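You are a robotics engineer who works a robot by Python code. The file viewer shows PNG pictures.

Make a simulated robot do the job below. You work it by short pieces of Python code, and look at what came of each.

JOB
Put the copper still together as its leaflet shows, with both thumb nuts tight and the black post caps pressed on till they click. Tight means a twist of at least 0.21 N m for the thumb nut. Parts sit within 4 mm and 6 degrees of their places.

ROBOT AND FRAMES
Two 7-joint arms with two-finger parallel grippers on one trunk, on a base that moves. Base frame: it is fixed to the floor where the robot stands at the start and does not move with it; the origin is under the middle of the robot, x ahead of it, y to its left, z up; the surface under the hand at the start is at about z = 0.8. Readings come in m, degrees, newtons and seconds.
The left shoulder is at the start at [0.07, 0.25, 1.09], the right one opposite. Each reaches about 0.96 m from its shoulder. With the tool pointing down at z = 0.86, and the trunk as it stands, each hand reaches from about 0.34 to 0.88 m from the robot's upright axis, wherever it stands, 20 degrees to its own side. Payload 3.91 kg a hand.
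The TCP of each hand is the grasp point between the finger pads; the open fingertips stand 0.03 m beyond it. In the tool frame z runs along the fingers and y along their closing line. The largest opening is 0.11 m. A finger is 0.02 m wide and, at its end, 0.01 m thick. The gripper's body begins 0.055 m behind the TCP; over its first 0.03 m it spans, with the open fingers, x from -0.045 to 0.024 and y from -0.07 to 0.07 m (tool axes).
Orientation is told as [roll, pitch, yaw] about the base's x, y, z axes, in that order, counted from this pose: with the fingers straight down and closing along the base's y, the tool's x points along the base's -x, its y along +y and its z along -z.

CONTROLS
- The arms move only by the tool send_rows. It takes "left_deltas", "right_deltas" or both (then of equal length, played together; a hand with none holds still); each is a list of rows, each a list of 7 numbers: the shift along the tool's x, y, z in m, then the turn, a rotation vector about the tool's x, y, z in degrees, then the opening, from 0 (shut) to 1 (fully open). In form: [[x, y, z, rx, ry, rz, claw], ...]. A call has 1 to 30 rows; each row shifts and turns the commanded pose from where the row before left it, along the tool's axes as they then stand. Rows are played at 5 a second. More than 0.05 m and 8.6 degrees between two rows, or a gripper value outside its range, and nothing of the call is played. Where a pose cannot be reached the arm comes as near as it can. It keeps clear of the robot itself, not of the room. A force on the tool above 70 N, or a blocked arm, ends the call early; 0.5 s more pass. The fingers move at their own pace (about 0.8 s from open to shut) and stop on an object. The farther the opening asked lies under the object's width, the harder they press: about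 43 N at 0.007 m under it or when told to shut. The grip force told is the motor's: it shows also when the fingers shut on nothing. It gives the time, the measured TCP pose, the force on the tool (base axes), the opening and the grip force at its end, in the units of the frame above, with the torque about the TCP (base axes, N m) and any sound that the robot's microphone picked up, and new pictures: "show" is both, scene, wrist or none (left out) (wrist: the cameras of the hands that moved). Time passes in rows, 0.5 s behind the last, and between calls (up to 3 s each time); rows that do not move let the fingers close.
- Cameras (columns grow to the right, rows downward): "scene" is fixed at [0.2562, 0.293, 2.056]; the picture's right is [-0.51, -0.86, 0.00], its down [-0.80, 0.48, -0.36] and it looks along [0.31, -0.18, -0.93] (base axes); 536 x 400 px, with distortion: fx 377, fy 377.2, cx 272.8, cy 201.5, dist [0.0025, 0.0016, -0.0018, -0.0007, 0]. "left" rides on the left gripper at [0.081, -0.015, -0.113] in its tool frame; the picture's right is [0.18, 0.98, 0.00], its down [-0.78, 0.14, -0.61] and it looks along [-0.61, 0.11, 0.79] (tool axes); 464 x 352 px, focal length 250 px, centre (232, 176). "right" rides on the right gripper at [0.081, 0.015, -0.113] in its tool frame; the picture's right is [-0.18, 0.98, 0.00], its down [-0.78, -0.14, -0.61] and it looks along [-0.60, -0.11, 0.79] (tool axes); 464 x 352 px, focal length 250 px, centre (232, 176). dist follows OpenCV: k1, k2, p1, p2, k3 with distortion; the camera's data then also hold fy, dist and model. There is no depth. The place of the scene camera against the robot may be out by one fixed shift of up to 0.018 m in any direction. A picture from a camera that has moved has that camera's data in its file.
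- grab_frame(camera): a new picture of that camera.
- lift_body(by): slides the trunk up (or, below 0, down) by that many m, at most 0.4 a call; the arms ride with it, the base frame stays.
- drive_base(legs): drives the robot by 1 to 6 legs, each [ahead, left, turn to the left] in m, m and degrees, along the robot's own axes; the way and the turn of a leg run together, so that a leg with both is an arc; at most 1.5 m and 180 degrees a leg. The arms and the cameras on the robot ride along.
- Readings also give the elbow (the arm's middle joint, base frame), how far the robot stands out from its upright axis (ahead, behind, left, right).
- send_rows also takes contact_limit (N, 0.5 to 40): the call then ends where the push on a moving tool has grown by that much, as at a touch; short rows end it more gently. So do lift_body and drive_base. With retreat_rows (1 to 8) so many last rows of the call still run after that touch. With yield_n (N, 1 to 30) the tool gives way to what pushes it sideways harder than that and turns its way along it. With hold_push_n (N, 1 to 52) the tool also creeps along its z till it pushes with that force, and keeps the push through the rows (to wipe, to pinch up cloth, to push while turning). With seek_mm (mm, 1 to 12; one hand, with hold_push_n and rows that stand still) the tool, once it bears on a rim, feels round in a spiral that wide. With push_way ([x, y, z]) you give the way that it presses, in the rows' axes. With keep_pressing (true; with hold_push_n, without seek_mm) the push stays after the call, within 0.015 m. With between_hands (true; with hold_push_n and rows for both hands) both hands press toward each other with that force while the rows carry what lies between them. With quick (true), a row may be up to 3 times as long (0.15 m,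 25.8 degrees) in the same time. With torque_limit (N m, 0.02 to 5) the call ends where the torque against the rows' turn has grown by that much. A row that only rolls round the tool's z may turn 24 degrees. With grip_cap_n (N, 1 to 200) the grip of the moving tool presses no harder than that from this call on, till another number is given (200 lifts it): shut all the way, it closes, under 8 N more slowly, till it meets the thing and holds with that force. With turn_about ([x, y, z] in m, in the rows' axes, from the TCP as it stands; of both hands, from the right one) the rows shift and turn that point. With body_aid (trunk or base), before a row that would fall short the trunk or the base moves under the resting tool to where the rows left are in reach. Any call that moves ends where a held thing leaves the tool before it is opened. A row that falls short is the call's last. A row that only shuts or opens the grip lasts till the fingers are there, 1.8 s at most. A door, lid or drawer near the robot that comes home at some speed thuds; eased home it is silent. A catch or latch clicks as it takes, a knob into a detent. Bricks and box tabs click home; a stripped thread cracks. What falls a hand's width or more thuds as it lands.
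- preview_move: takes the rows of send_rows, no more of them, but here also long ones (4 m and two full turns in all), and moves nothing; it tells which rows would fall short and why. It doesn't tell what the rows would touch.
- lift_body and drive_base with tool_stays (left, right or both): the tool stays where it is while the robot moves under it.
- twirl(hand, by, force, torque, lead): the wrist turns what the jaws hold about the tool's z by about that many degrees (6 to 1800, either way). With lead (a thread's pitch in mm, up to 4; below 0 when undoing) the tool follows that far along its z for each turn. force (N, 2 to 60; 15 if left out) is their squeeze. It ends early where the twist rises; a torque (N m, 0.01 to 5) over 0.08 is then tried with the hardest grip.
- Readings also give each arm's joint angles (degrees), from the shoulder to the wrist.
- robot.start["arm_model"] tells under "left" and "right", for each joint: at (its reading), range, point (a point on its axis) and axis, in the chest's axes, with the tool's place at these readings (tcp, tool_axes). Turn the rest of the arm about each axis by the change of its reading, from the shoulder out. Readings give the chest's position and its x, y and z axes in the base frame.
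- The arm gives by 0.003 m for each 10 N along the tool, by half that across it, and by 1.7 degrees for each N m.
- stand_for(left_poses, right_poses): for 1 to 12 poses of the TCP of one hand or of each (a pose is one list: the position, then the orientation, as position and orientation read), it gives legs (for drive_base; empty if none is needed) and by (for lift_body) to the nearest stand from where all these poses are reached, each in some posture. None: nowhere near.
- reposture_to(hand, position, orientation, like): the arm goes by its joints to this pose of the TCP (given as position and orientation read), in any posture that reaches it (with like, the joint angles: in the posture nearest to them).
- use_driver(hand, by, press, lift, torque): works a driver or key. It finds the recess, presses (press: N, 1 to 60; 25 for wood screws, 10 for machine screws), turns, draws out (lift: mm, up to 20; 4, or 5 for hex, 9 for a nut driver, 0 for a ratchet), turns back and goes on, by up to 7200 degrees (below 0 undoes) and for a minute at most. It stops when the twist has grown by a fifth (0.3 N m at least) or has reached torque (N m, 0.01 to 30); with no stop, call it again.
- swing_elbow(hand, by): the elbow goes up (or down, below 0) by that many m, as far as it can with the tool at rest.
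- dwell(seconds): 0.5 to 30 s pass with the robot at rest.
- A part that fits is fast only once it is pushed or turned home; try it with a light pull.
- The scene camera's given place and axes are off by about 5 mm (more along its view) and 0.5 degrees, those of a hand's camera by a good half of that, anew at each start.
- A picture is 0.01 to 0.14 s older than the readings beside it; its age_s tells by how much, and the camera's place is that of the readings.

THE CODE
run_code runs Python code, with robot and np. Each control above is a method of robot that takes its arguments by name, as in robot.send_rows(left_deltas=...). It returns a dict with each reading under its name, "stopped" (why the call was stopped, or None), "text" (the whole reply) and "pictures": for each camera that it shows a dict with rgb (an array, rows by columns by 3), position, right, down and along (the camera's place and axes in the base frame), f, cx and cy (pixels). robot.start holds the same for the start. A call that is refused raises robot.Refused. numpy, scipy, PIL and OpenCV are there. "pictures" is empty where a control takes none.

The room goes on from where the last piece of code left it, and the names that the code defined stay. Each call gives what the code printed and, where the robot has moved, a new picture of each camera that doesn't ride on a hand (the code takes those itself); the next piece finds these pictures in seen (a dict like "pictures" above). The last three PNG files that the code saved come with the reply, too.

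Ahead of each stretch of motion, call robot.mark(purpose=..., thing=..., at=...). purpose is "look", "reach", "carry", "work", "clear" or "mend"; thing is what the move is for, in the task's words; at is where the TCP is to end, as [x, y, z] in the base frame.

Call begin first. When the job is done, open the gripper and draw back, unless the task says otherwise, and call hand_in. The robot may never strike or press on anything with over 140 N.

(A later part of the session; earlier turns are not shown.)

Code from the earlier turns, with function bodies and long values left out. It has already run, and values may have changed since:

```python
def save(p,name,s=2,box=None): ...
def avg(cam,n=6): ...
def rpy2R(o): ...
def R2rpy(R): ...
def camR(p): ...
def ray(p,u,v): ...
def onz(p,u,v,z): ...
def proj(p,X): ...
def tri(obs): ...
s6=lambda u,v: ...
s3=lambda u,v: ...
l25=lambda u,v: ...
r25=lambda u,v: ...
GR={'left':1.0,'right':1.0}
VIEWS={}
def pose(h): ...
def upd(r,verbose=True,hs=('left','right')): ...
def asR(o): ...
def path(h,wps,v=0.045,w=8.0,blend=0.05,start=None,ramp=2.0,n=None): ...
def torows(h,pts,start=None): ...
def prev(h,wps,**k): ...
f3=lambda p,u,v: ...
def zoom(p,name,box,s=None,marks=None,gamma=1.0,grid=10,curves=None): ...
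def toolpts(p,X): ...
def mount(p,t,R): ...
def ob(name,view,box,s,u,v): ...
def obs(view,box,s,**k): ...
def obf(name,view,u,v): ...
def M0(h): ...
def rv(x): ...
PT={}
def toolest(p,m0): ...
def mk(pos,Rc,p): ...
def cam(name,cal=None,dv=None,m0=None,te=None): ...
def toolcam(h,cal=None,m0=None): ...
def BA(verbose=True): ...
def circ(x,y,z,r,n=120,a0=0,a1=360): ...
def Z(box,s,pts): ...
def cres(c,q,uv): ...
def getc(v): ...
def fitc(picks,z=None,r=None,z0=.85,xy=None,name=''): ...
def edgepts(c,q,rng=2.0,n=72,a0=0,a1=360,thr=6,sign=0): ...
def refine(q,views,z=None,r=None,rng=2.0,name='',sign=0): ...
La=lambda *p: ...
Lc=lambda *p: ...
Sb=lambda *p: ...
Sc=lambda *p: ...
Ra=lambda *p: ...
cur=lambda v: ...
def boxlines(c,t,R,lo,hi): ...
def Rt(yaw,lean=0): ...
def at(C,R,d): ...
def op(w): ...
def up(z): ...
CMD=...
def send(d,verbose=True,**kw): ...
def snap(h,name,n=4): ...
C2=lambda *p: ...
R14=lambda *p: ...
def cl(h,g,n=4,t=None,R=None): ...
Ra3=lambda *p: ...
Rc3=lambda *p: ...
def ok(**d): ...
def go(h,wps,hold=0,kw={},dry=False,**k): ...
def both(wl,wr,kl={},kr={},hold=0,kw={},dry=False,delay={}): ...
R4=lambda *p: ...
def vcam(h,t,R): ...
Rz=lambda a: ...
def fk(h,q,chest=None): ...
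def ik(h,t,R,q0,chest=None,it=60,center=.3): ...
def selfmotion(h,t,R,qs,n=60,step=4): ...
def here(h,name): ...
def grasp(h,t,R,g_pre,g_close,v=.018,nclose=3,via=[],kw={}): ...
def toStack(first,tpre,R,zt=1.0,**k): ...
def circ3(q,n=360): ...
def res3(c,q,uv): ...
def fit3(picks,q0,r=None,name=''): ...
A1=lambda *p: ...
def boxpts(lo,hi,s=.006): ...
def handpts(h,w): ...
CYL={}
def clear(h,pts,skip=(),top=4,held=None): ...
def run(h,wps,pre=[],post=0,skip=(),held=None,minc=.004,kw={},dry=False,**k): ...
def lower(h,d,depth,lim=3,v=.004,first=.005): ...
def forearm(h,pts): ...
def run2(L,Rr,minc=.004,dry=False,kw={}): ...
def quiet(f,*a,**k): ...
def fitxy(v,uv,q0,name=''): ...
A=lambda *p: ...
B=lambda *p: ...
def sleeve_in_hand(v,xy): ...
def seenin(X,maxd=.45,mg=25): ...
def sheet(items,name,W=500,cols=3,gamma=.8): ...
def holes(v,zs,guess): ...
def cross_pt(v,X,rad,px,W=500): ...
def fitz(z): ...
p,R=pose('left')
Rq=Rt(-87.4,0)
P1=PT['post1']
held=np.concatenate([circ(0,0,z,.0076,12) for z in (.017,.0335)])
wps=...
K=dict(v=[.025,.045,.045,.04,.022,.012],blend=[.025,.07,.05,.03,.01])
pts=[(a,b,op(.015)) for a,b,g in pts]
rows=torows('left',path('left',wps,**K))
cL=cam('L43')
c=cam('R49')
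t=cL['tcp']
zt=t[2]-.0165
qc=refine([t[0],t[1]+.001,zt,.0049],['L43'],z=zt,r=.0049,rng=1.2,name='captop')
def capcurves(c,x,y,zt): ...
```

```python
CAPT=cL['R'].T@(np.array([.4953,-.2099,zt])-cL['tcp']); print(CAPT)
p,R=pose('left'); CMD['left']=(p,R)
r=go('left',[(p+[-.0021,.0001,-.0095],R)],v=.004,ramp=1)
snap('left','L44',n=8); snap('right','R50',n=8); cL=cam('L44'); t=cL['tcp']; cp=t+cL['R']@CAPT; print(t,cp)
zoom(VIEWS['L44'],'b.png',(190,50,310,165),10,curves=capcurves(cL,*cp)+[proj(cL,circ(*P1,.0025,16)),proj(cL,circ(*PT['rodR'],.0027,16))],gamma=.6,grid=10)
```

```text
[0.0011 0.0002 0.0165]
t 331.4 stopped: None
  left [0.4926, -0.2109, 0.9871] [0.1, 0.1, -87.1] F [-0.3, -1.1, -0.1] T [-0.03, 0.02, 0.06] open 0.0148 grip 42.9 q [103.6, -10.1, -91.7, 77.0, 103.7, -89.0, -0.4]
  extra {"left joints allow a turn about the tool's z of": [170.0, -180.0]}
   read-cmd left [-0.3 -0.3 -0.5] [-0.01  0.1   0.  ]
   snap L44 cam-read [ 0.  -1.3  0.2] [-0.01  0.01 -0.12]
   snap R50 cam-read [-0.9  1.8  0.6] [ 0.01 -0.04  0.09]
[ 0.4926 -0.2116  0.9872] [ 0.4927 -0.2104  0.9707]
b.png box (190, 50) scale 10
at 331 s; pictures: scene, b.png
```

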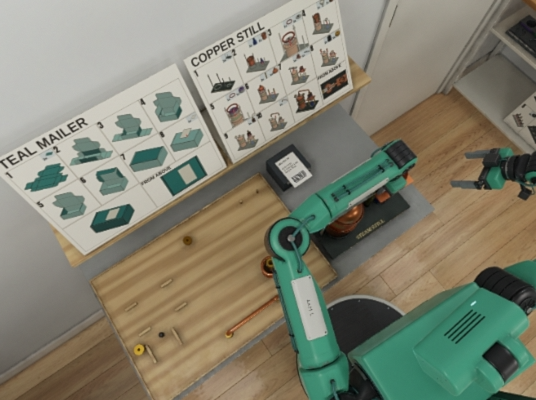

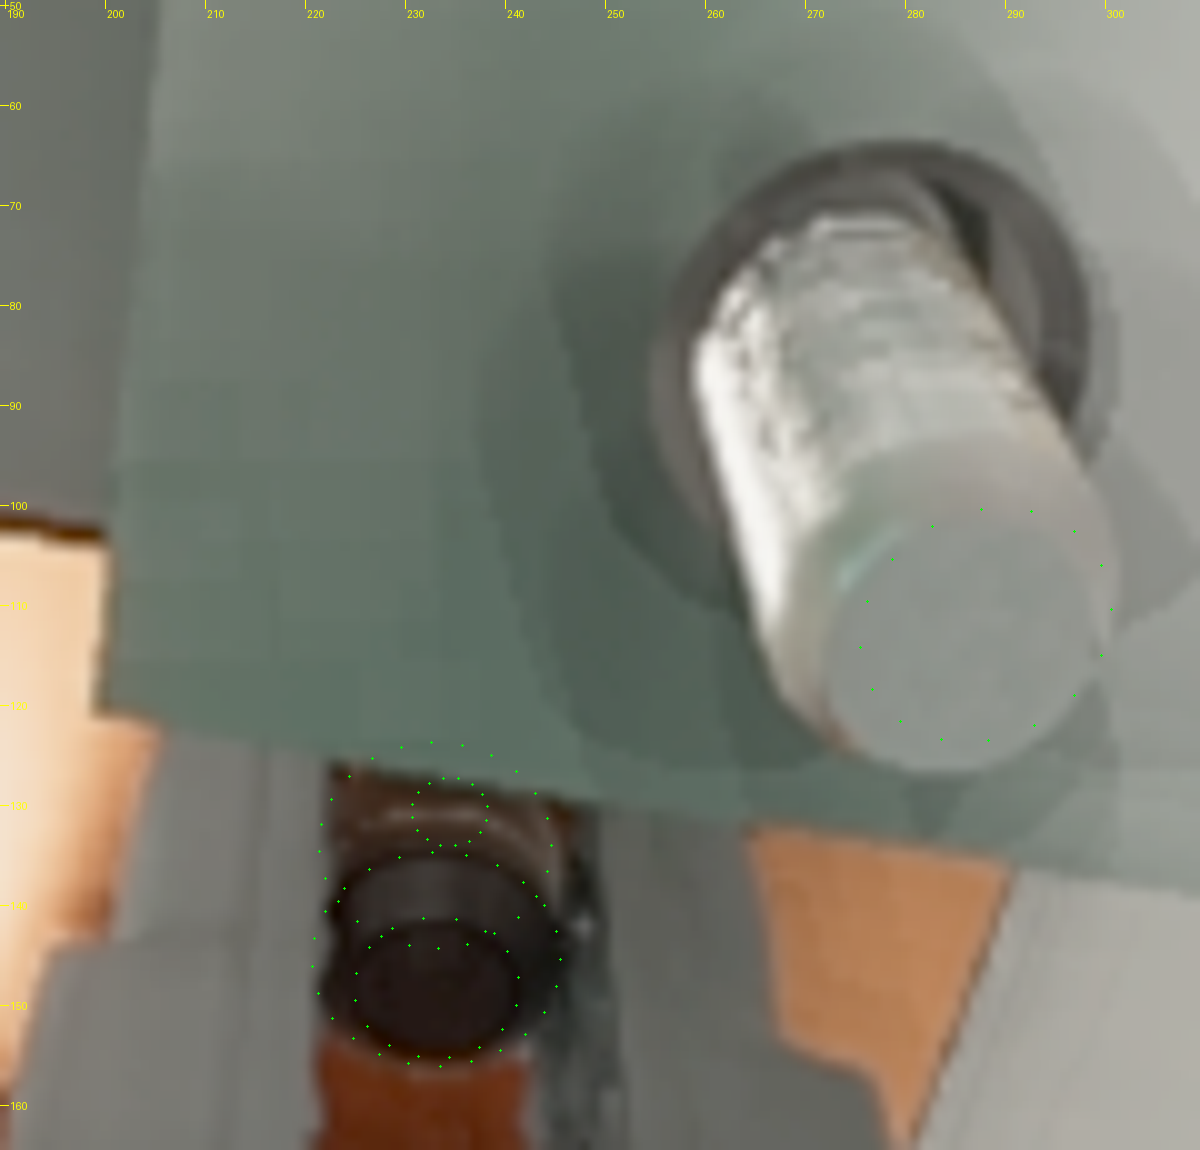

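```python
robot.mark(purpose='work',thing='black post cap',at=[.493,-.2109,.979])
p,R=pose('left'); CMD['left']=(p,R)
rows=torows('left',[(p+[.0002,0,-z],R,0) for z in np.arange(.002,.0181,.002)])
r=send({'left':rows},contact_limit=25); print(r['text'][:900]); print((pose('left')[0]-p)*1e3)
snap('left','L45',n=8); snap('right','R51',n=8); cL=cam('L45'); c=cam('R51'); t=cL['tcp']; cp=t+cL['R']@CAPT; print(t,cp)
zoom(VIEWS['L45'],'b.png',(190,50,330,175),9,curves=capcurves(cL,*cp)+[proj(cL,circ(*PT['rodR'],.0027,16))],gamma=.6,grid=10)
zoom(VIEWS['R51'],'a.png',(310,60,390,140),12,curves=capcurves(c,*cp),gamma=.7,grid=20)
```

```text
t 333.5 stopped: None
  left [0.4929, -0.2104, 0.9783] [0.4, 0.0, -87.3] F [1.1, 0.6, 24.1] T [0.07, -0.03, -0.04] open 0.0148 grip 42.6 q [103.4, -10.1, -92.9, 77.2, 103.6, -87.7, -0.4]
  extra {"left joints allow a turn about the tool's z of": [170.0, -180.0], 'heard': 'snap'}
   read-cmd left [0.1 0.5 9.2] [-0.09 -0.3  -0.2 ]
clock: 333.5
left_position: [0.4929, -0.2104, 0.9783]
left_orientation: [0.4, 0.0, -87.3]
left_contact_force: [1.1, 0.6, 24.1]
left_torque: [0.07, -0.03, -0.04]
left_opening: 0.0148
left_finger_force: 42.6
left_joint angles: [103.4, -10.1, -92.9, 77.2, 103.6, -87.7, -0.4]
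left_elbow: [0.4489, 0.1595, 1.177]
right_position: [0.3839, -0.4203, 1.0752]
right_orientation: [0.0, -39.9, 26.8]
right_contact_force: [-0.5, 0.9, 0.1]
right_torque: [0.0, 0.0, 0.02]
right_opening: 0.0977
right_finger_force: 0.0
right_joint angles: [137.1, 106.0, -101.5, 135.5, -78.5, 82.6, -172.3]
right_elbow: [0.0084, -0.6401, 1.0198]
left joints allow a turn about the tool's z of: [170.0, -180.0]
trunk travel left (down, up): [-0.525, 0.415]
robot x, y, heading: [0.0012, -0.0003, 0.1]
stands out: [0.55, 0.29, 0.317, 0.715]
chest position: [0.0021, -0.0014, 1.089]
chest axes: [[1.0, 0.0, -0.0013], [0.0, 1.0, 0.0016]
[ 0.3  0.5 -8.8]
   snap L45 cam-read [-1.2 -0.8 -1. ] [-0.07  0.01  0.15]
   snap R51 cam-read [ 1.2 -1.1 -1. ] [ 0.07 -0.02 -0.05]
[ 0.4923 -0.2108  0.9778] [ 0.4926 -0.2097  0.9613]
b.png box (190, 50) scale 9
a.png box (310, 60) scale 12
at 334 s; pictures: scene, b.png, a.png
```

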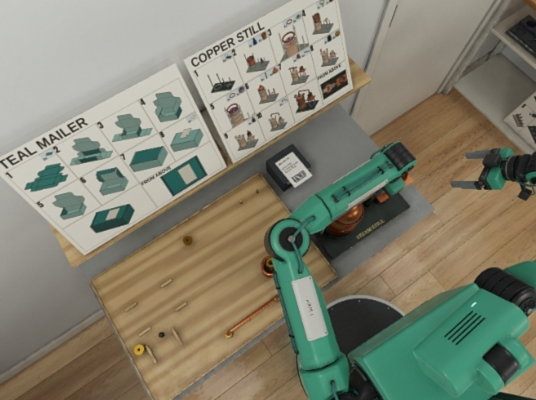

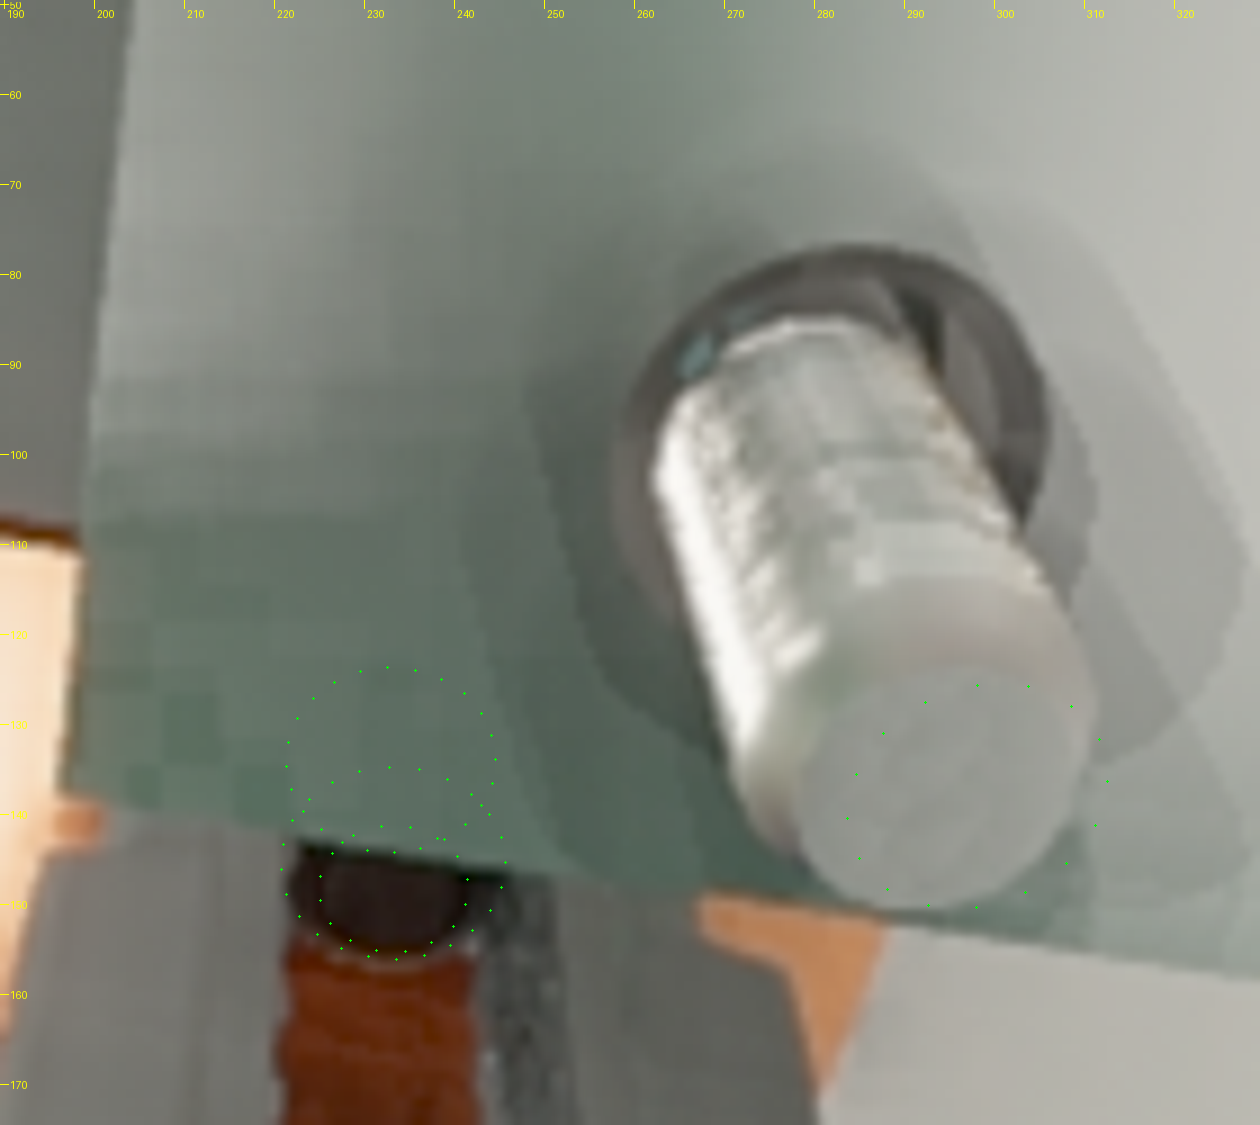

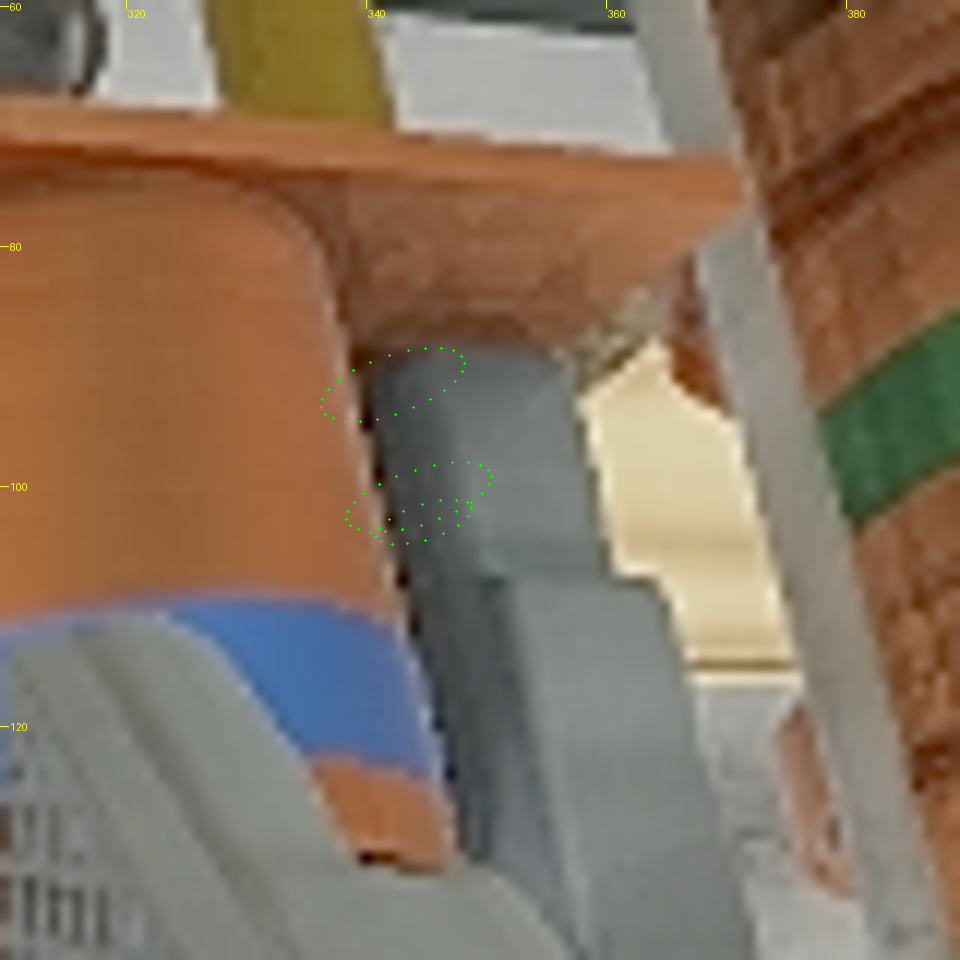

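```python
p,R=pose('left')
rows=[[0,0,-.0034,0,0,0,0]]*3+[[0,0,0,0,0,0,0]]*3
r=send({'left':rows}); print((pose('left')[0]-p)*1e3)
```

```text
t 334.8 stopped: None
  left [0.493, -0.2105, 0.9783] [0.1, -0.1, -87.2] F [2.2, -0.1, -2.7] T [0.01, -0.05, 0.01] open 0.0148 grip 43.1 q [103.4, -10.0, -92.6, 77.5, 103.7, -88.0, -0.2]
  extra {'left_mean force': [1.79, 0.57, -2.16], 'right_mean force': [-0.29, 0.16, 0.23], "left joints allow a turn about the tool's z of": [170.0, -180.0]}
   read-cmd left [ 0.2  0.4 -1. ] [-0.2  -0.01 -0.1 ]
[ 0.1 -0.1  0. ]
at 335 s; pictures: scene
```

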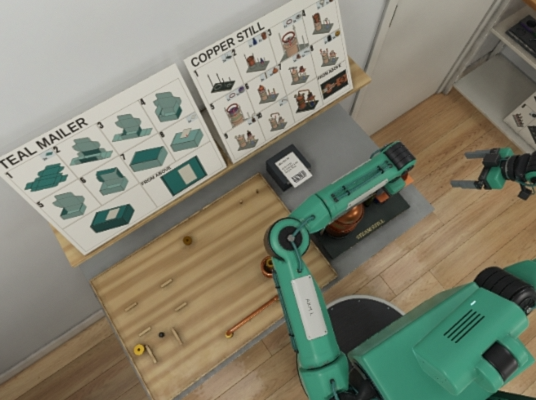

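```python
for k,rad in (('cap2',.03),('nut2',.035),('nut1',.03)):
    o=seenin(PT[k],.45,12); print(k,o[:6])
    sheet([(x[1],PT[k]-[0,0,.004],rad) for x in o[:6]],k+'.png',gamma=.7)
```

```text
cap2 [(0.252, 'L10', [253.0, 215.0], [0.88, 0.26, -0.39]), (0.292, 'L9', [249.0, 180.0], [0.83, 0.22, -0.51])]
nut2 [(0.277, 'L10', [327.0, 226.0], [0.79, 0.51, -0.35]), (0.313, 'L9', [313.0, 190.0], [0.76, 0.45, -0.47])]
nut1 [(0.21, 'L2', [94.0, 65.0], [0.58, -0.4, -0.71]), (0.227, 'L33', [375.0, 118.0], [0.55, 0.57, -0.6]), (0.235, 'L3', [109.0, 52.0], [0.55, -0.37, -0.75]), (0.265, 'L32', [355.0, 91.0], [0.54, 0.49, -0.69]), (0.271, 'L1', [129.0, 48.0], [0.54, -0.31, -0.78]), (0.271, 'L14', [59.0, 254.0], [0.8, -0.38, -0.47])]
at 335 s; pictures: cap2.png, nut2.png, nut1.png
```

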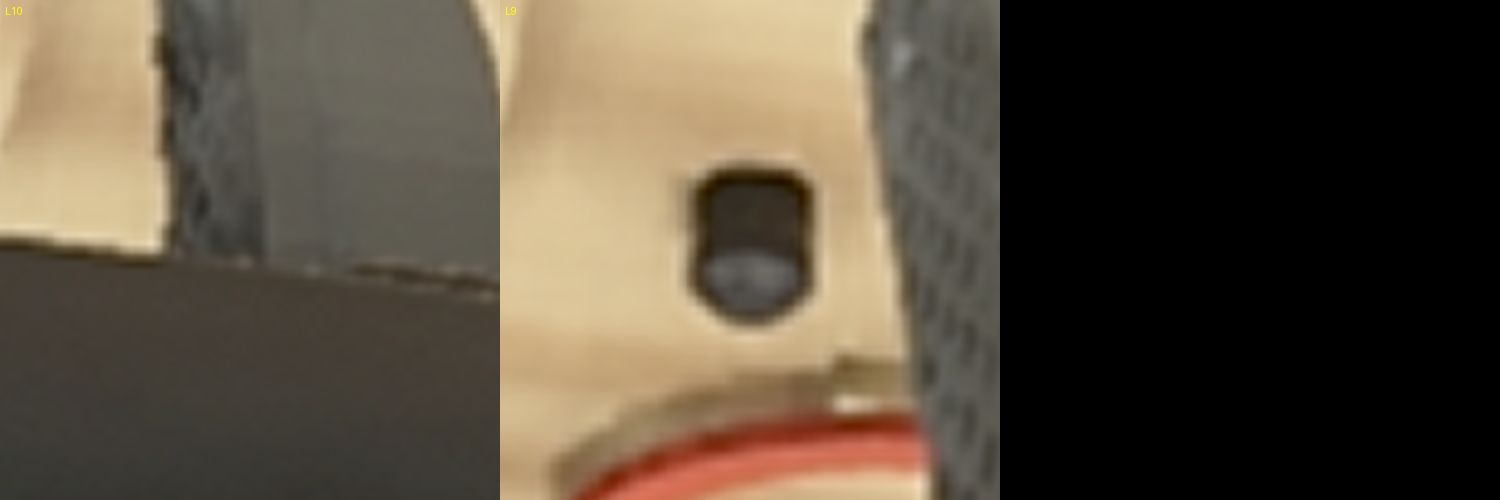

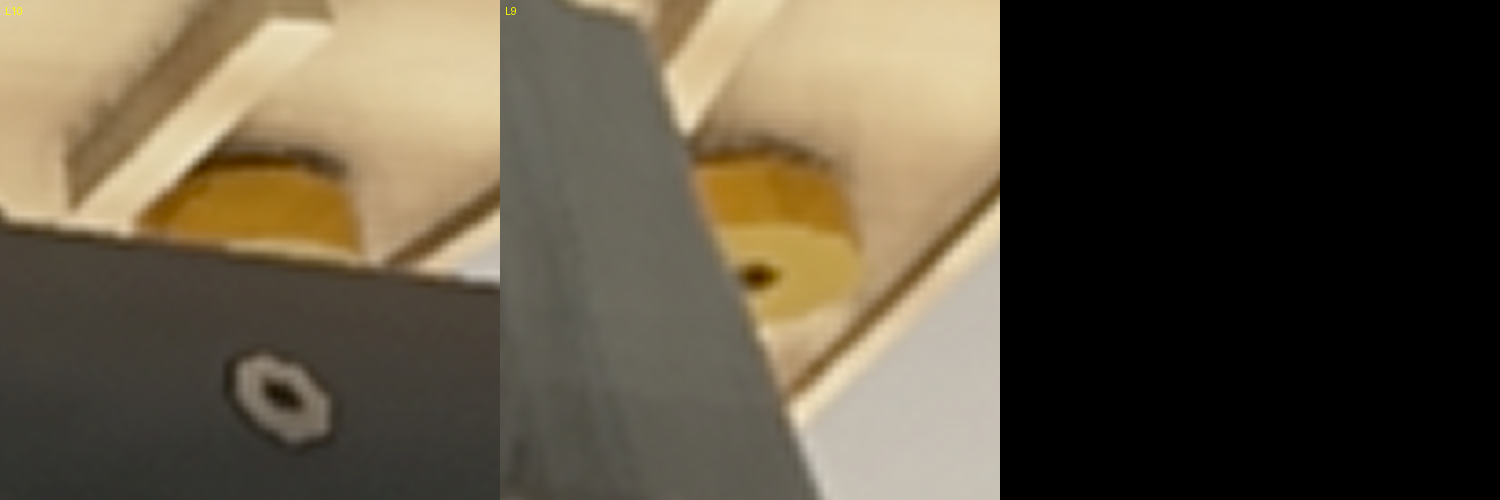

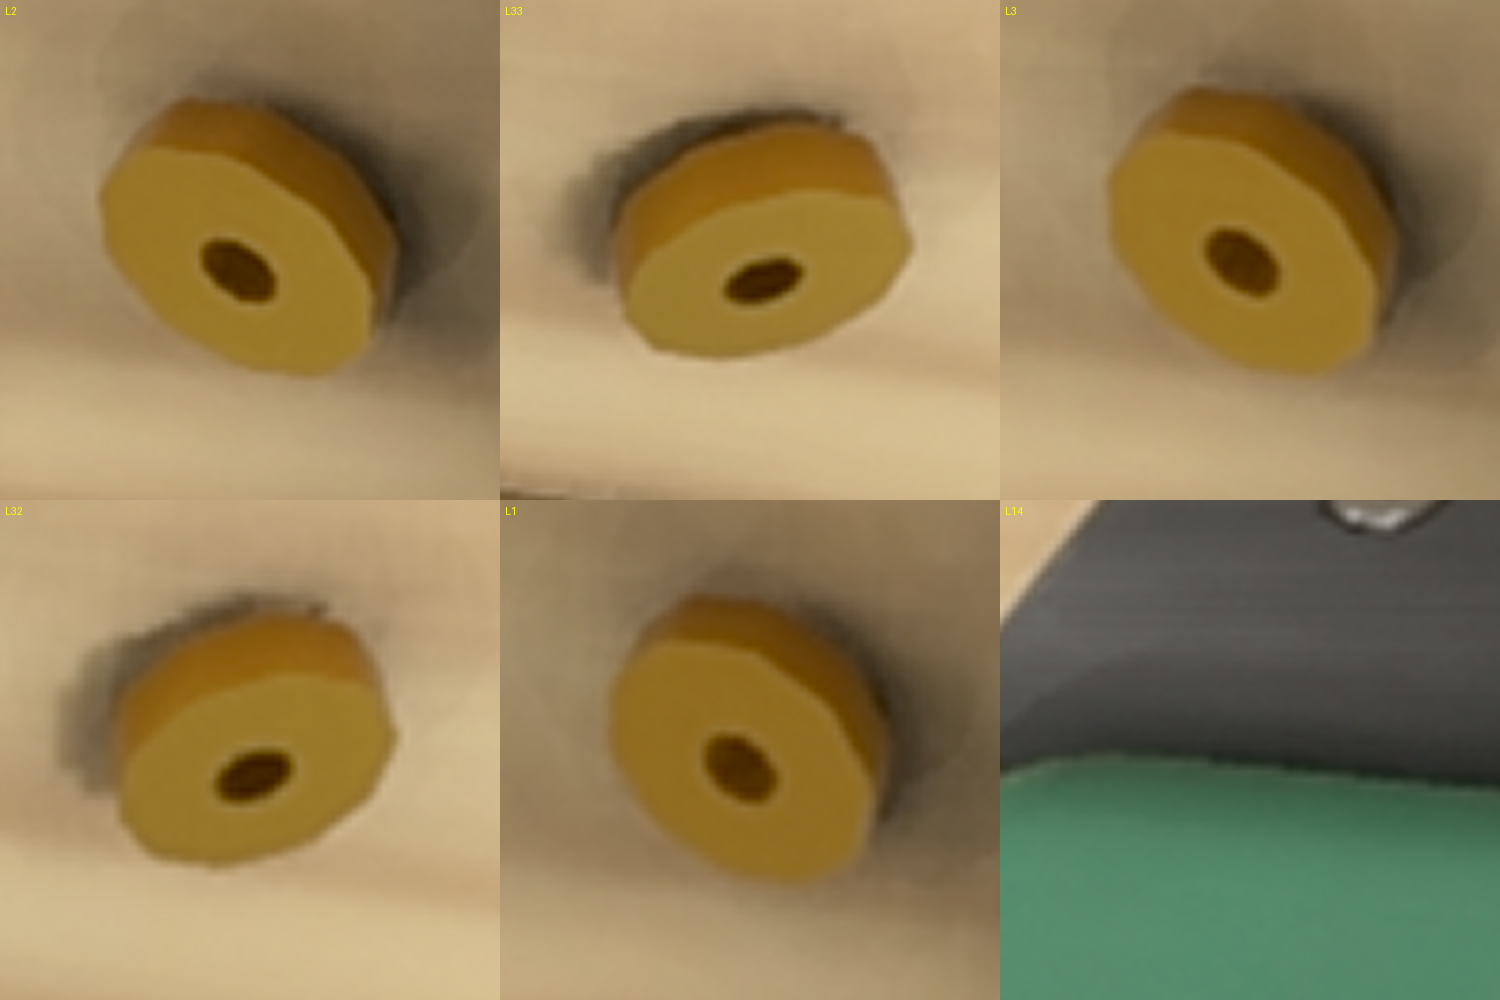

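```python
c2=onz(*cross_pt('L9',PT['cap2']-[0,0,.004],.03,(250,298)),.825); print(c2)
CYL['capA']=(.4935,-.2097,.0075,.945,.963)
p,R=pose('left'); Rk=Rt(-70,0); tk=np.array([c2[0],c2[1],.842])
wps=[(p+[0,.002,.06],R,op(.03)),(p+[0,.008,.135],R,op(.032)),((.48,.10,1.13),Rt(-82,0),op(.036)),((tk[0],tk[1]-.03,.99),Rt(-72,0),op(.036)),((tk[0],tk[1],.90),Rk,op(.036)),((tk[0],tk[1],.874),Rk,op(.036))]
K=dict(v=[.025,.035,.048,.048,.035,.02],blend=[.01,.035,.12,.07,.015],start=(p,R,op(.03)))
pts=path('left',wps,**K); clear('left',pts,skip=('capA','plate','post1','sl1'),top=6); forearm('left',pts)
rows=[[0,0,0,0,0,0,op(.03)]]*2+torows('left',pts); ok(left=rows); print(len(rows))
robot.mark(purpose='reach',thing='second black post cap',at=tk.tolist())
r=send({'left':rows})
snap('left','L46'); snap('right','R52',n=8); cL=cam('L46'); c=cam('R52'); print(cL['tcp'])
zoom(VIEWS['L46'],'b.png',(0,0,464,352),3,curves=capcurves(cL,*c2),gamma=.8,grid=20)
zoom(VIEWS['R52'],'a.png',(240,60,390,140),10,curves=capcurves(c,.4935,-.2097,.9625),gamma=.7,grid=20)
```

```text
[0.4667 0.5911 0.825 ]
clearance left [('cond', 9, 'fing', 0), ('bar0', 13, 'body', 0), ('rodR', 29, 'body', 1), ('rodRc', 30, 'body', 0), ('neck', 31, 'cam', 0), ('bar1', 35, 'body', 0)]
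forearm left 75 ('neck', 0) end q [  97.   88. -101.  100.   90.  -86.  -58.] elbow [0.1  0.65 1.09]
29
t 341.9 stopped: None
  left [0.4672, 0.5915, 0.8733] [-0.2, 0.1, -70.1] F [-0.3, 0.4, -0.1] T [0.02, -0.04, -0.02] open 0.0359 grip 0.1 q [89.9, 88.4, -93.3, 100.6, 89.4, -86.8, -57.8]
  extra {"left joints allow a turn about the tool's z of": [110.0, -230.0]}
   read-cmd left [ 2.1  0.5 -4.5] [-0.17  0.21 -0.2 ]
   snap L46 cam-read [ 0.3 -1.4 -0.2] [0.01 0.02 0.07]
   snap R52 cam-read [ 0.8  2.  -0.3] [ 0.02 -0.13  0.01]
[0.4674 0.5908 0.8732]
b.png box (0, 0) scale 3
a.png box (240, 60) scale 10
at 342 s; pictures: scene, b.png, a.png
```

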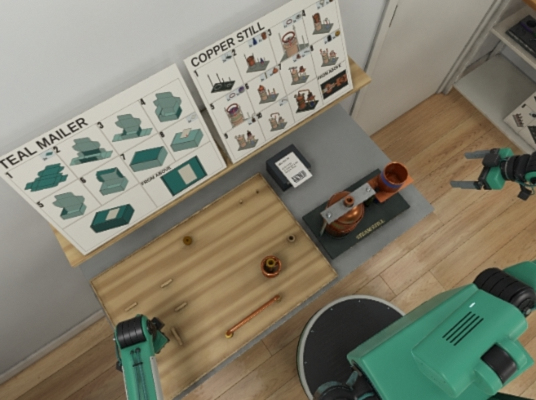

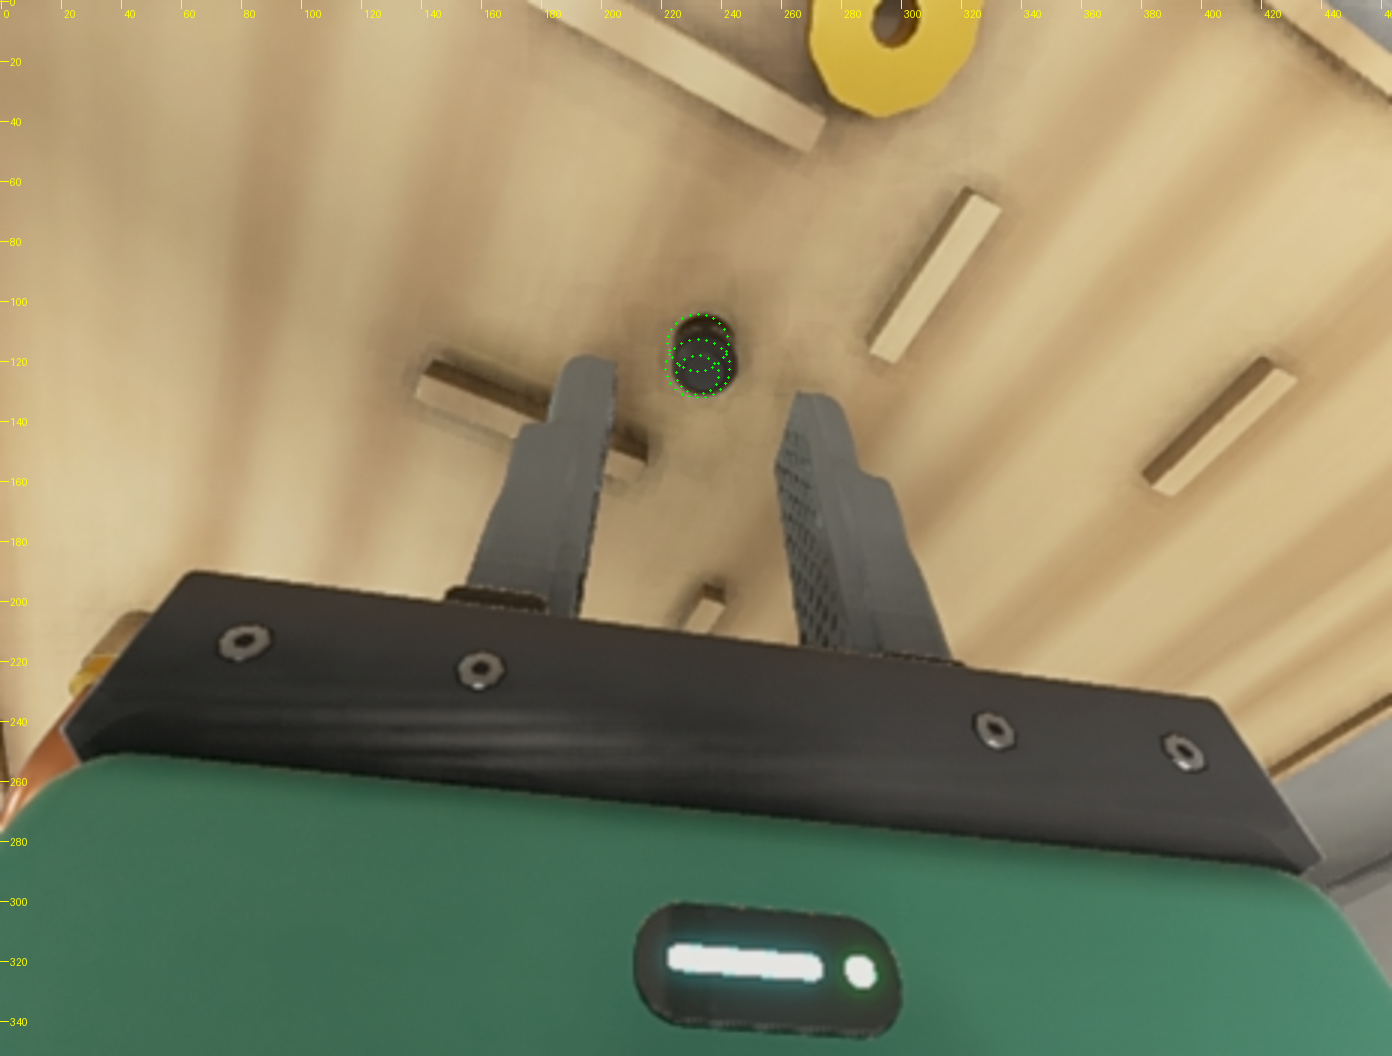

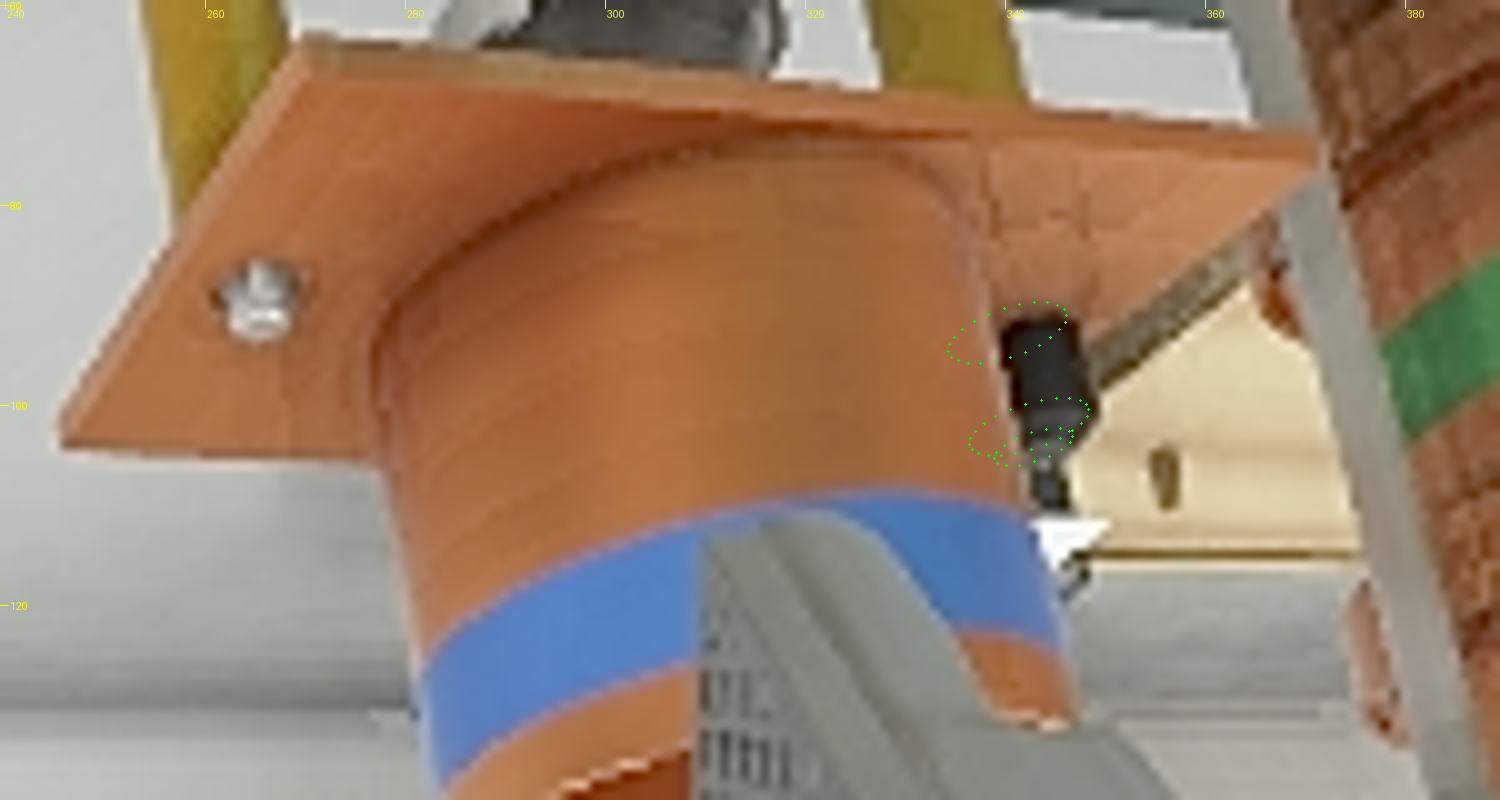

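```python
qc=refine([c2[0]+.001,c2[1],.825,.0049],['L46'],z=.825,r=.0049,rng=1.5,name='top'); qh=refine([c2[0]+.001,c2[1],.822,.0075],['L46'],z=.822,r=.0075,rng=1.5,name='sh')
c2=np.r_[(qc[:2]+qh[:2])/2,.825]
rail=[onz(cL,*uv,.8165) for uv in Z((0,0),3,[(647,462),(428,375),(640,490),(895,362),(872,350)])]
print([(Rk.T@(x-c2))[:2].round(4) for x in rail])
nut2=onz(cL,*Z((0,0),3,[(897,20)])[0],.823); print('nut2',nut2)
zoom(VIEWS['L46'],'b.png',(205,90,260,145),16,curves=capcurves(cL,*c2),gamma=.6,grid=20)
```

```text
top [0.4678 0.5913 0.825  0.0049] med 0.63 54
sh [0.4679 0.5923 0.822  0.0075] med 0.23 61
[array([-0.0317, -0.0093]), array([-0.0163, -0.0654]), array([-0.041 , -0.0099]), array([0.0075, 0.0455]), array([0.0095, 0.039 ])]
nut2 [0.4628 0.6676 0.823 ]
b.png box (205, 90) scale 16
at 342 s; pictures: b.png
```

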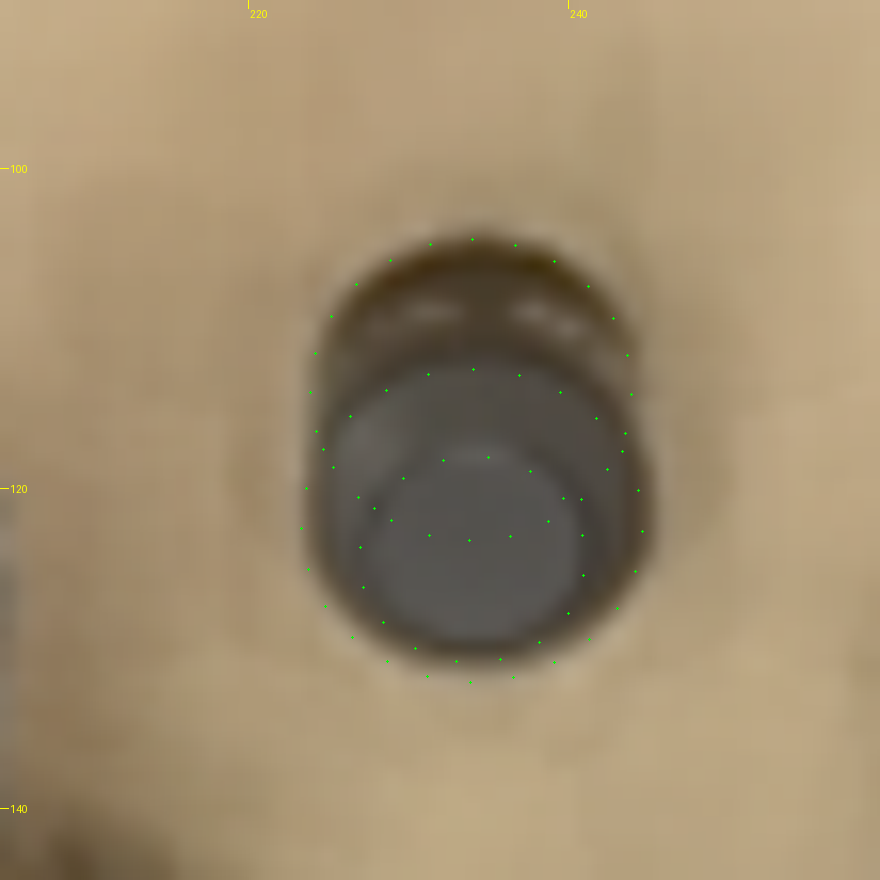

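```python
tk=np.array([.468,.5922,.842]); p,R=pose('left'); d=tk-cL['tcp']; CMD['left']=(p,R)
robot.mark(purpose='reach',thing='second black post cap',at=tk.tolist())
r=grasp('left',p+d,Rk,op(.03),0.0,v=.012)
snap('left','L47',n=8); cL=cam('L47'); t=cL['tcp']; print(t)
qc=refine([.468,.5922,.825,.0049],['L47'],z=.825,r=.0049,rng=1.5,name='top'); qh=refine([.468,.5922,.822,.0075],['L47'],z=.822,r=.0075,rng=1.5,name='sh')
zoom(VIEWS['L47'],'b.png',(205,110,260,165),16,curves=capcurves(cL,*qh[:2],.825),gamma=.6,grid=20)
print(cL['R'].T@(qc[:3]-t),cL['R'].T@(qh[:3]-t))
p,R=pose('left'); P2=PT['post2']
wps=[(p+[0,-.005,.06],R),((.475,.30,1.06),Rt(-78,0)),((.485,0,1.125),Rt(-86,0)),((P2[0],P2[1]-.006,1.10),Rq),((P2[0],P2[1]-.004,1.05),Rq)]
K=dict(v=[.03,.049,.049,.049,.03],blend=[.04,.12,.1,.03],ramp=1.5)
pts=path('left',wps,**K); print(len(pts)); ext=[(np.array([P2[0],P2[1],z]),Rq,0) for z in (1.02,1.0,.978)]
forearm('left',pts+ext); clear('left',[(a,b,op(.015)) for a,b,g in pts],held=held,top=6)
print(robot.preview_move(left_deltas=torows('left',pts[1::2]+ext))['text'])
```

```text
t 344.1 stopped: None
  left [0.4689, 0.592, 0.8415] [-0.1, -0.1, -70.1] F [-0.3, 0.7, -0.2] T [-0.02, -0.03, 0.03] open 0.0146 grip 43.2 q [86.8, 87.9, -94.8, 99.8, 88.7, -82.2, -58.1]
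  extra {'left_mean force': [0.02, -0.14, 0.07], 'right_mean force': [0.02, 0.13, 0.17], "left joints allow a turn about the tool's z of": [110.0, -230.0]}
   read-cmd left [ 1.1 -0.9 -0.6] [-0.13  0.06 -0.1 ]
   snap L47 cam-read [-0.3  0.5  1.1] [-0.05  0.09  0.  ]
[0.4687 0.5922 0.8421]
top [0.4685 0.5922 0.825  0.0049] med 0.22 46
sh [0.4686 0.593  0.822  0.0075] med 0.32 56
b.png box (205, 110) scale 16
[ 0.0001 -0.0001  0.0171] [0.0008 0.0002 0.0201]
25
forearm left 67 ('neck', 27) end q [103. -23. -93.  50. 105. -90.  -9.] elbow [0.42 0.07 1.17]
clearance left [('cond', 12, 'fing', 24), ('neck', 32, 'held', 17), ('rodR', 33, 'held', 19), ('rodL', 38, 'held', 15), ('bar0', 48, 'held', 19), ('bar1', 50, 'held', 19)]
left hand would fall short: row 11, 12, 13, 14, 15 (row 11: the arm would meet the robot's body; short by 0.015 m and 0.0 degrees; no clear posture reaches the last pose from here; it does with the base -0.071 m ahead and -0.071 to the left; it does with the tool turned by [-10.0, -11.0, 0.0] degrees about the base axes; with body_aid the robot looks for a place from which the rows are in reach)
at 344 s; pictures: scene, b.png
```

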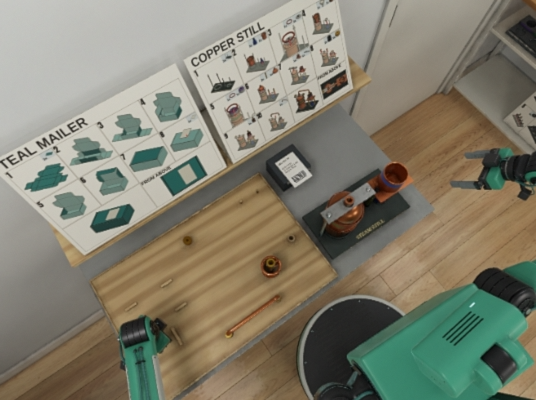

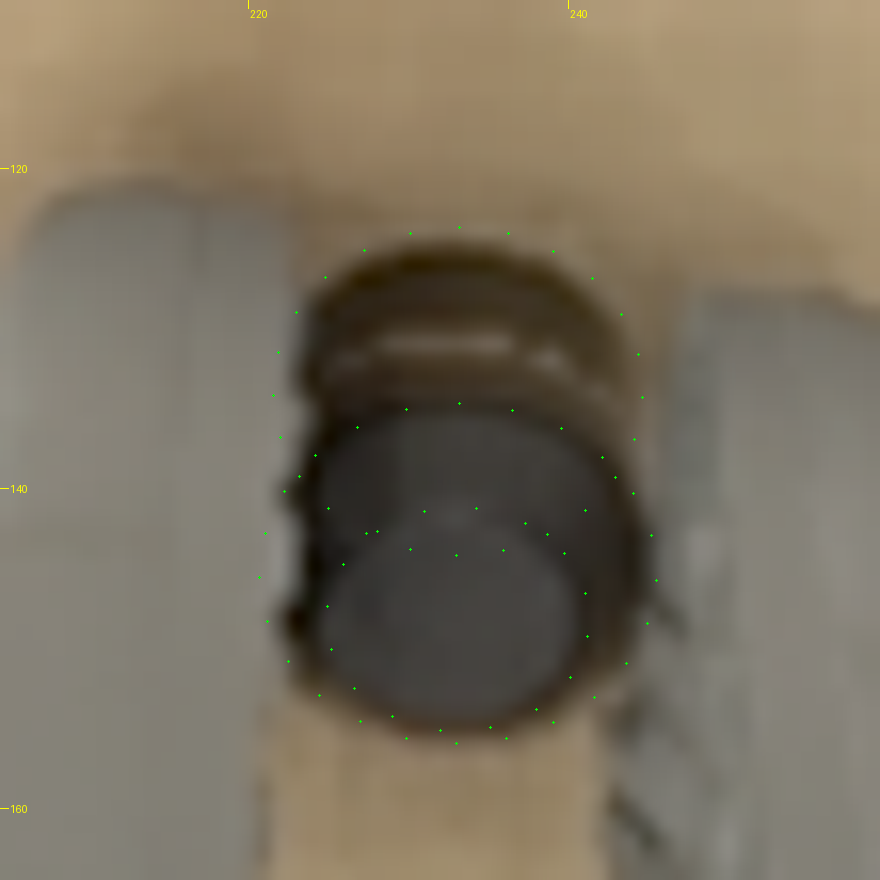

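```python
CAPT=np.array([.0004,.0001,.0171])
for dx,dy,da in [(0,0,0),(0,-.03,0),(0,-.05,0),(0,-.07,0),(0,-.09,0),(0,0,-5),(0,0,-8),(0,0,-12)]:
    T=Rz(-da); P=T@(P2-[dx,dy,0]); Rr_=T@Rq
    w=[(p+[0,-.005,.06],R,0),((.475,.30,1.06),Rt(-78,0),0),((.485,0,1.125),Rt(-86,0),0),((P[0],P[1]-.006,1.10),Rr_,0),((P[0],P[1],1.0),Rr_,0),((P[0],P[1],.968),Rr_,0)]
    pp=path('left',w,v=.06,blend=[.04,.12,.1,.03,0],ramp=0)
    print((dx,dy,da),len(pp),robot.preview_move(left_deltas=torows('left',pp))['text'][:160])
ps=[[float(P2[0]),float(P2[1]),z,0,0,-87.4] for z in (.968,1.10)]
print(robot.stand_for(left_poses=ps))
```

```text
(0, 0, 0) 19 left hand would fall short: row 17, 18, 19 (row 17: the arm would meet the robot's body; short by 0.054 m and 0.0 degrees; no clear posture reaches the last pos
(0, -0.03, 0) 19 left hand would fall short: row 17, 18, 19 (row 17: the arm would meet the robot's body; short by 0.023 m and 0.0 degrees; another posture of the arm reaches th
(0, -0.05, 0) 19 every row is in reach
(0, -0.07, 0) 18 every row is in reach
(0, -0.09, 0) 18 every row is in reach
(0, 0, -5) 19 left hand would fall short: row 17, 18 (row 17: the arm would meet the robot's body; short by 0.015 m and 0.0 degrees; another posture of the arm reaches the la
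(0, 0, -8) 18 every row is in reach
(0, 0, -12) 18 every row is in reach
{'stopped': None, 'text': 'legs: [[0.0, -0.15, 0.0]]\nby: 0.1', 'legs': [[0.0, -0.15, 0.0]], 'by': 0.1, 'pictures': {}}
at 344 s; pictures: scene
```

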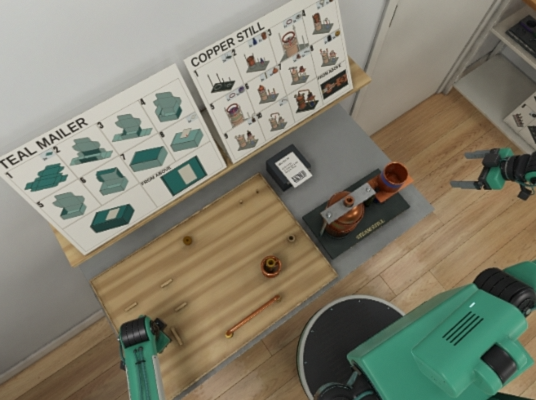

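```python
robot.mark(purpose='carry',thing='second black post cap',at=[float(P2[0]),float(P2[1]),.98])
wps=[(p+[0,-.005,.06],R),((.475,.30,1.07),Rt(-78,0)),((.485,.02,1.128),Rt(-86,0)),((P2[0],P2[1]+.075,1.115),Rq)]
K=dict(v=[.03,.049,.049,.049],blend=[.04,.12,.1],ramp=1.5)
pts=path('left',wps,**K); cmin=clear('left',[(a,b,op(.015)) for a,b,g in pts],held=held,top=6)
rows=torows('left',pts); ok(left=rows); assert cmin>.02
r=send({'left':rows})
r=robot.drive_base(legs=[[0,-.08,0]]); upd(r,True,('left','right')); print(r['text'])
for h in ('left','right'): CMD[h]=pose(h)
snap('left','L48',n=8); snap('right','R53',n=8); cL=cam('L48'); c=cam('R53'); print(cL['tcp'])
zoom(VIEWS['L48'],'b.png',(0,0,464,352),3,curves=[proj(cL,circ(.4958,-.2657,1.016,.0375)),proj(cL,circ(*P2,.0035,16)),proj(cL,circ(.4935,-.2097,.9625,.005,16))],gamma=.8,grid=20)
zoom(VIEWS['R53'],'a.png',(200,30,464,230),5,curves=[proj(c,circ(*PT[k],.0035,12)) for k in ('post2','rodR')]+[proj(c,circ(.4958,-.2657,1.016,.0375,40))],gamma=.8,grid=20)
```

```text
clearance left [('neck', 37, 'held', 17), ('rodR', 40, 'held', 19), ('rodL', 43, 'held', 15), ('bar0', 56, 'held', 19), ('bar1', 57, 'held', 19), ('bar2', 58, 'held', 18)]
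t 349.6 stopped: None
  left [0.4998, -0.2485, 1.1162] [0.3, 0.0, -87.1] F [-0.5, 0.8, 0.8] T [0.03, 0.03, -0.03] open 0.0146 grip 43.4 q [113.7, -17.6, -84.9, 59.4, 110.3, -99.1, -7.5]
  extra {"left joints allow a turn about the tool's z of": [160.0, -180.0]}
   read-cmd left [ 1.1 -2.4  2.4] [-0.11 -0.24  0.2 ]
t 351.3 stopped: None
  left [0.5015, -0.3268, 1.1161] [0.3, 0.0, -87.1] F [0.1, 0.0, -0.5] T [-0.03, -0.01, 0.02] open 0.0146 grip 42.7 q [113.7, -17.5, -84.9, 59.5, 110.3, -99.1, -7.4]
  right [0.3847, -0.4995, 1.0739] [0.0, -39.8, 26.8] F [-1.1, 1.1, -0.2] T [-0.01, -0.03, 0.03] open 0.0977 grip 0.0 q [137.2, 105.9, -101.4, 135.7, -78.4, 82.7, -172.1]
clock: 351.3
left_position: [0.5015, -0.3268, 1.1161]
left_orientation: [0.3, 0.0, -87.1]
left_contact_force: [0.1, 0.0, -0.5]
left_torque: [-0.03, -0.01, 0.02]
left_opening: 0.0146
left_finger_force: 42.7
left_joint angles: [113.7, -17.5, -84.9, 59.5, 110.3, -99.1, -7.4]
left_elbow: [0.4147, 0.029, 1.2414]
right_position: [0.3847, -0.4995, 1.0739]
right_orientation: [0.0, -39.8, 26.8]
right_contact_force: [-1.1, 1.1, -0.2]
right_torque: [-0.01, -0.03, 0.03]
right_opening: 0.0977
right_finger_force: 0.0
right_joint angles: [137.2, 105.9, -101.4, 135.7, -78.4, 82.7, -172.1]
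right_elbow: [0.0119, -0.7205, 1.0222]
trunk travel left (down, up): [-0.524, 0.416]
robot x, y, heading: [-0.0005, -0.0792, -0.0]
stands out: [0.558, 0.29, 0.322, 0.716]
chest position: [0.0032, -0.0805, 1.0886]
chest axes: [[1.0, -0.0001, -0.0027], [0.0001, 1.0, 0.0022], [0.0027, -0.0022, 1.0]]
   snap L48 cam-read [-1.1 -0.1 -0.1] [ 0.07 -0.06 -0.06]
   snap R53 cam-read [-1.   0.4  0.6] [ 0.11 -0.14  0.09]
[ 0.5009 -0.3268  1.116 ]
b.png box (0, 0) scale 3
a.png box (200, 30) scale 5
at 351 s; pictures: scene, b.png, a.png
```

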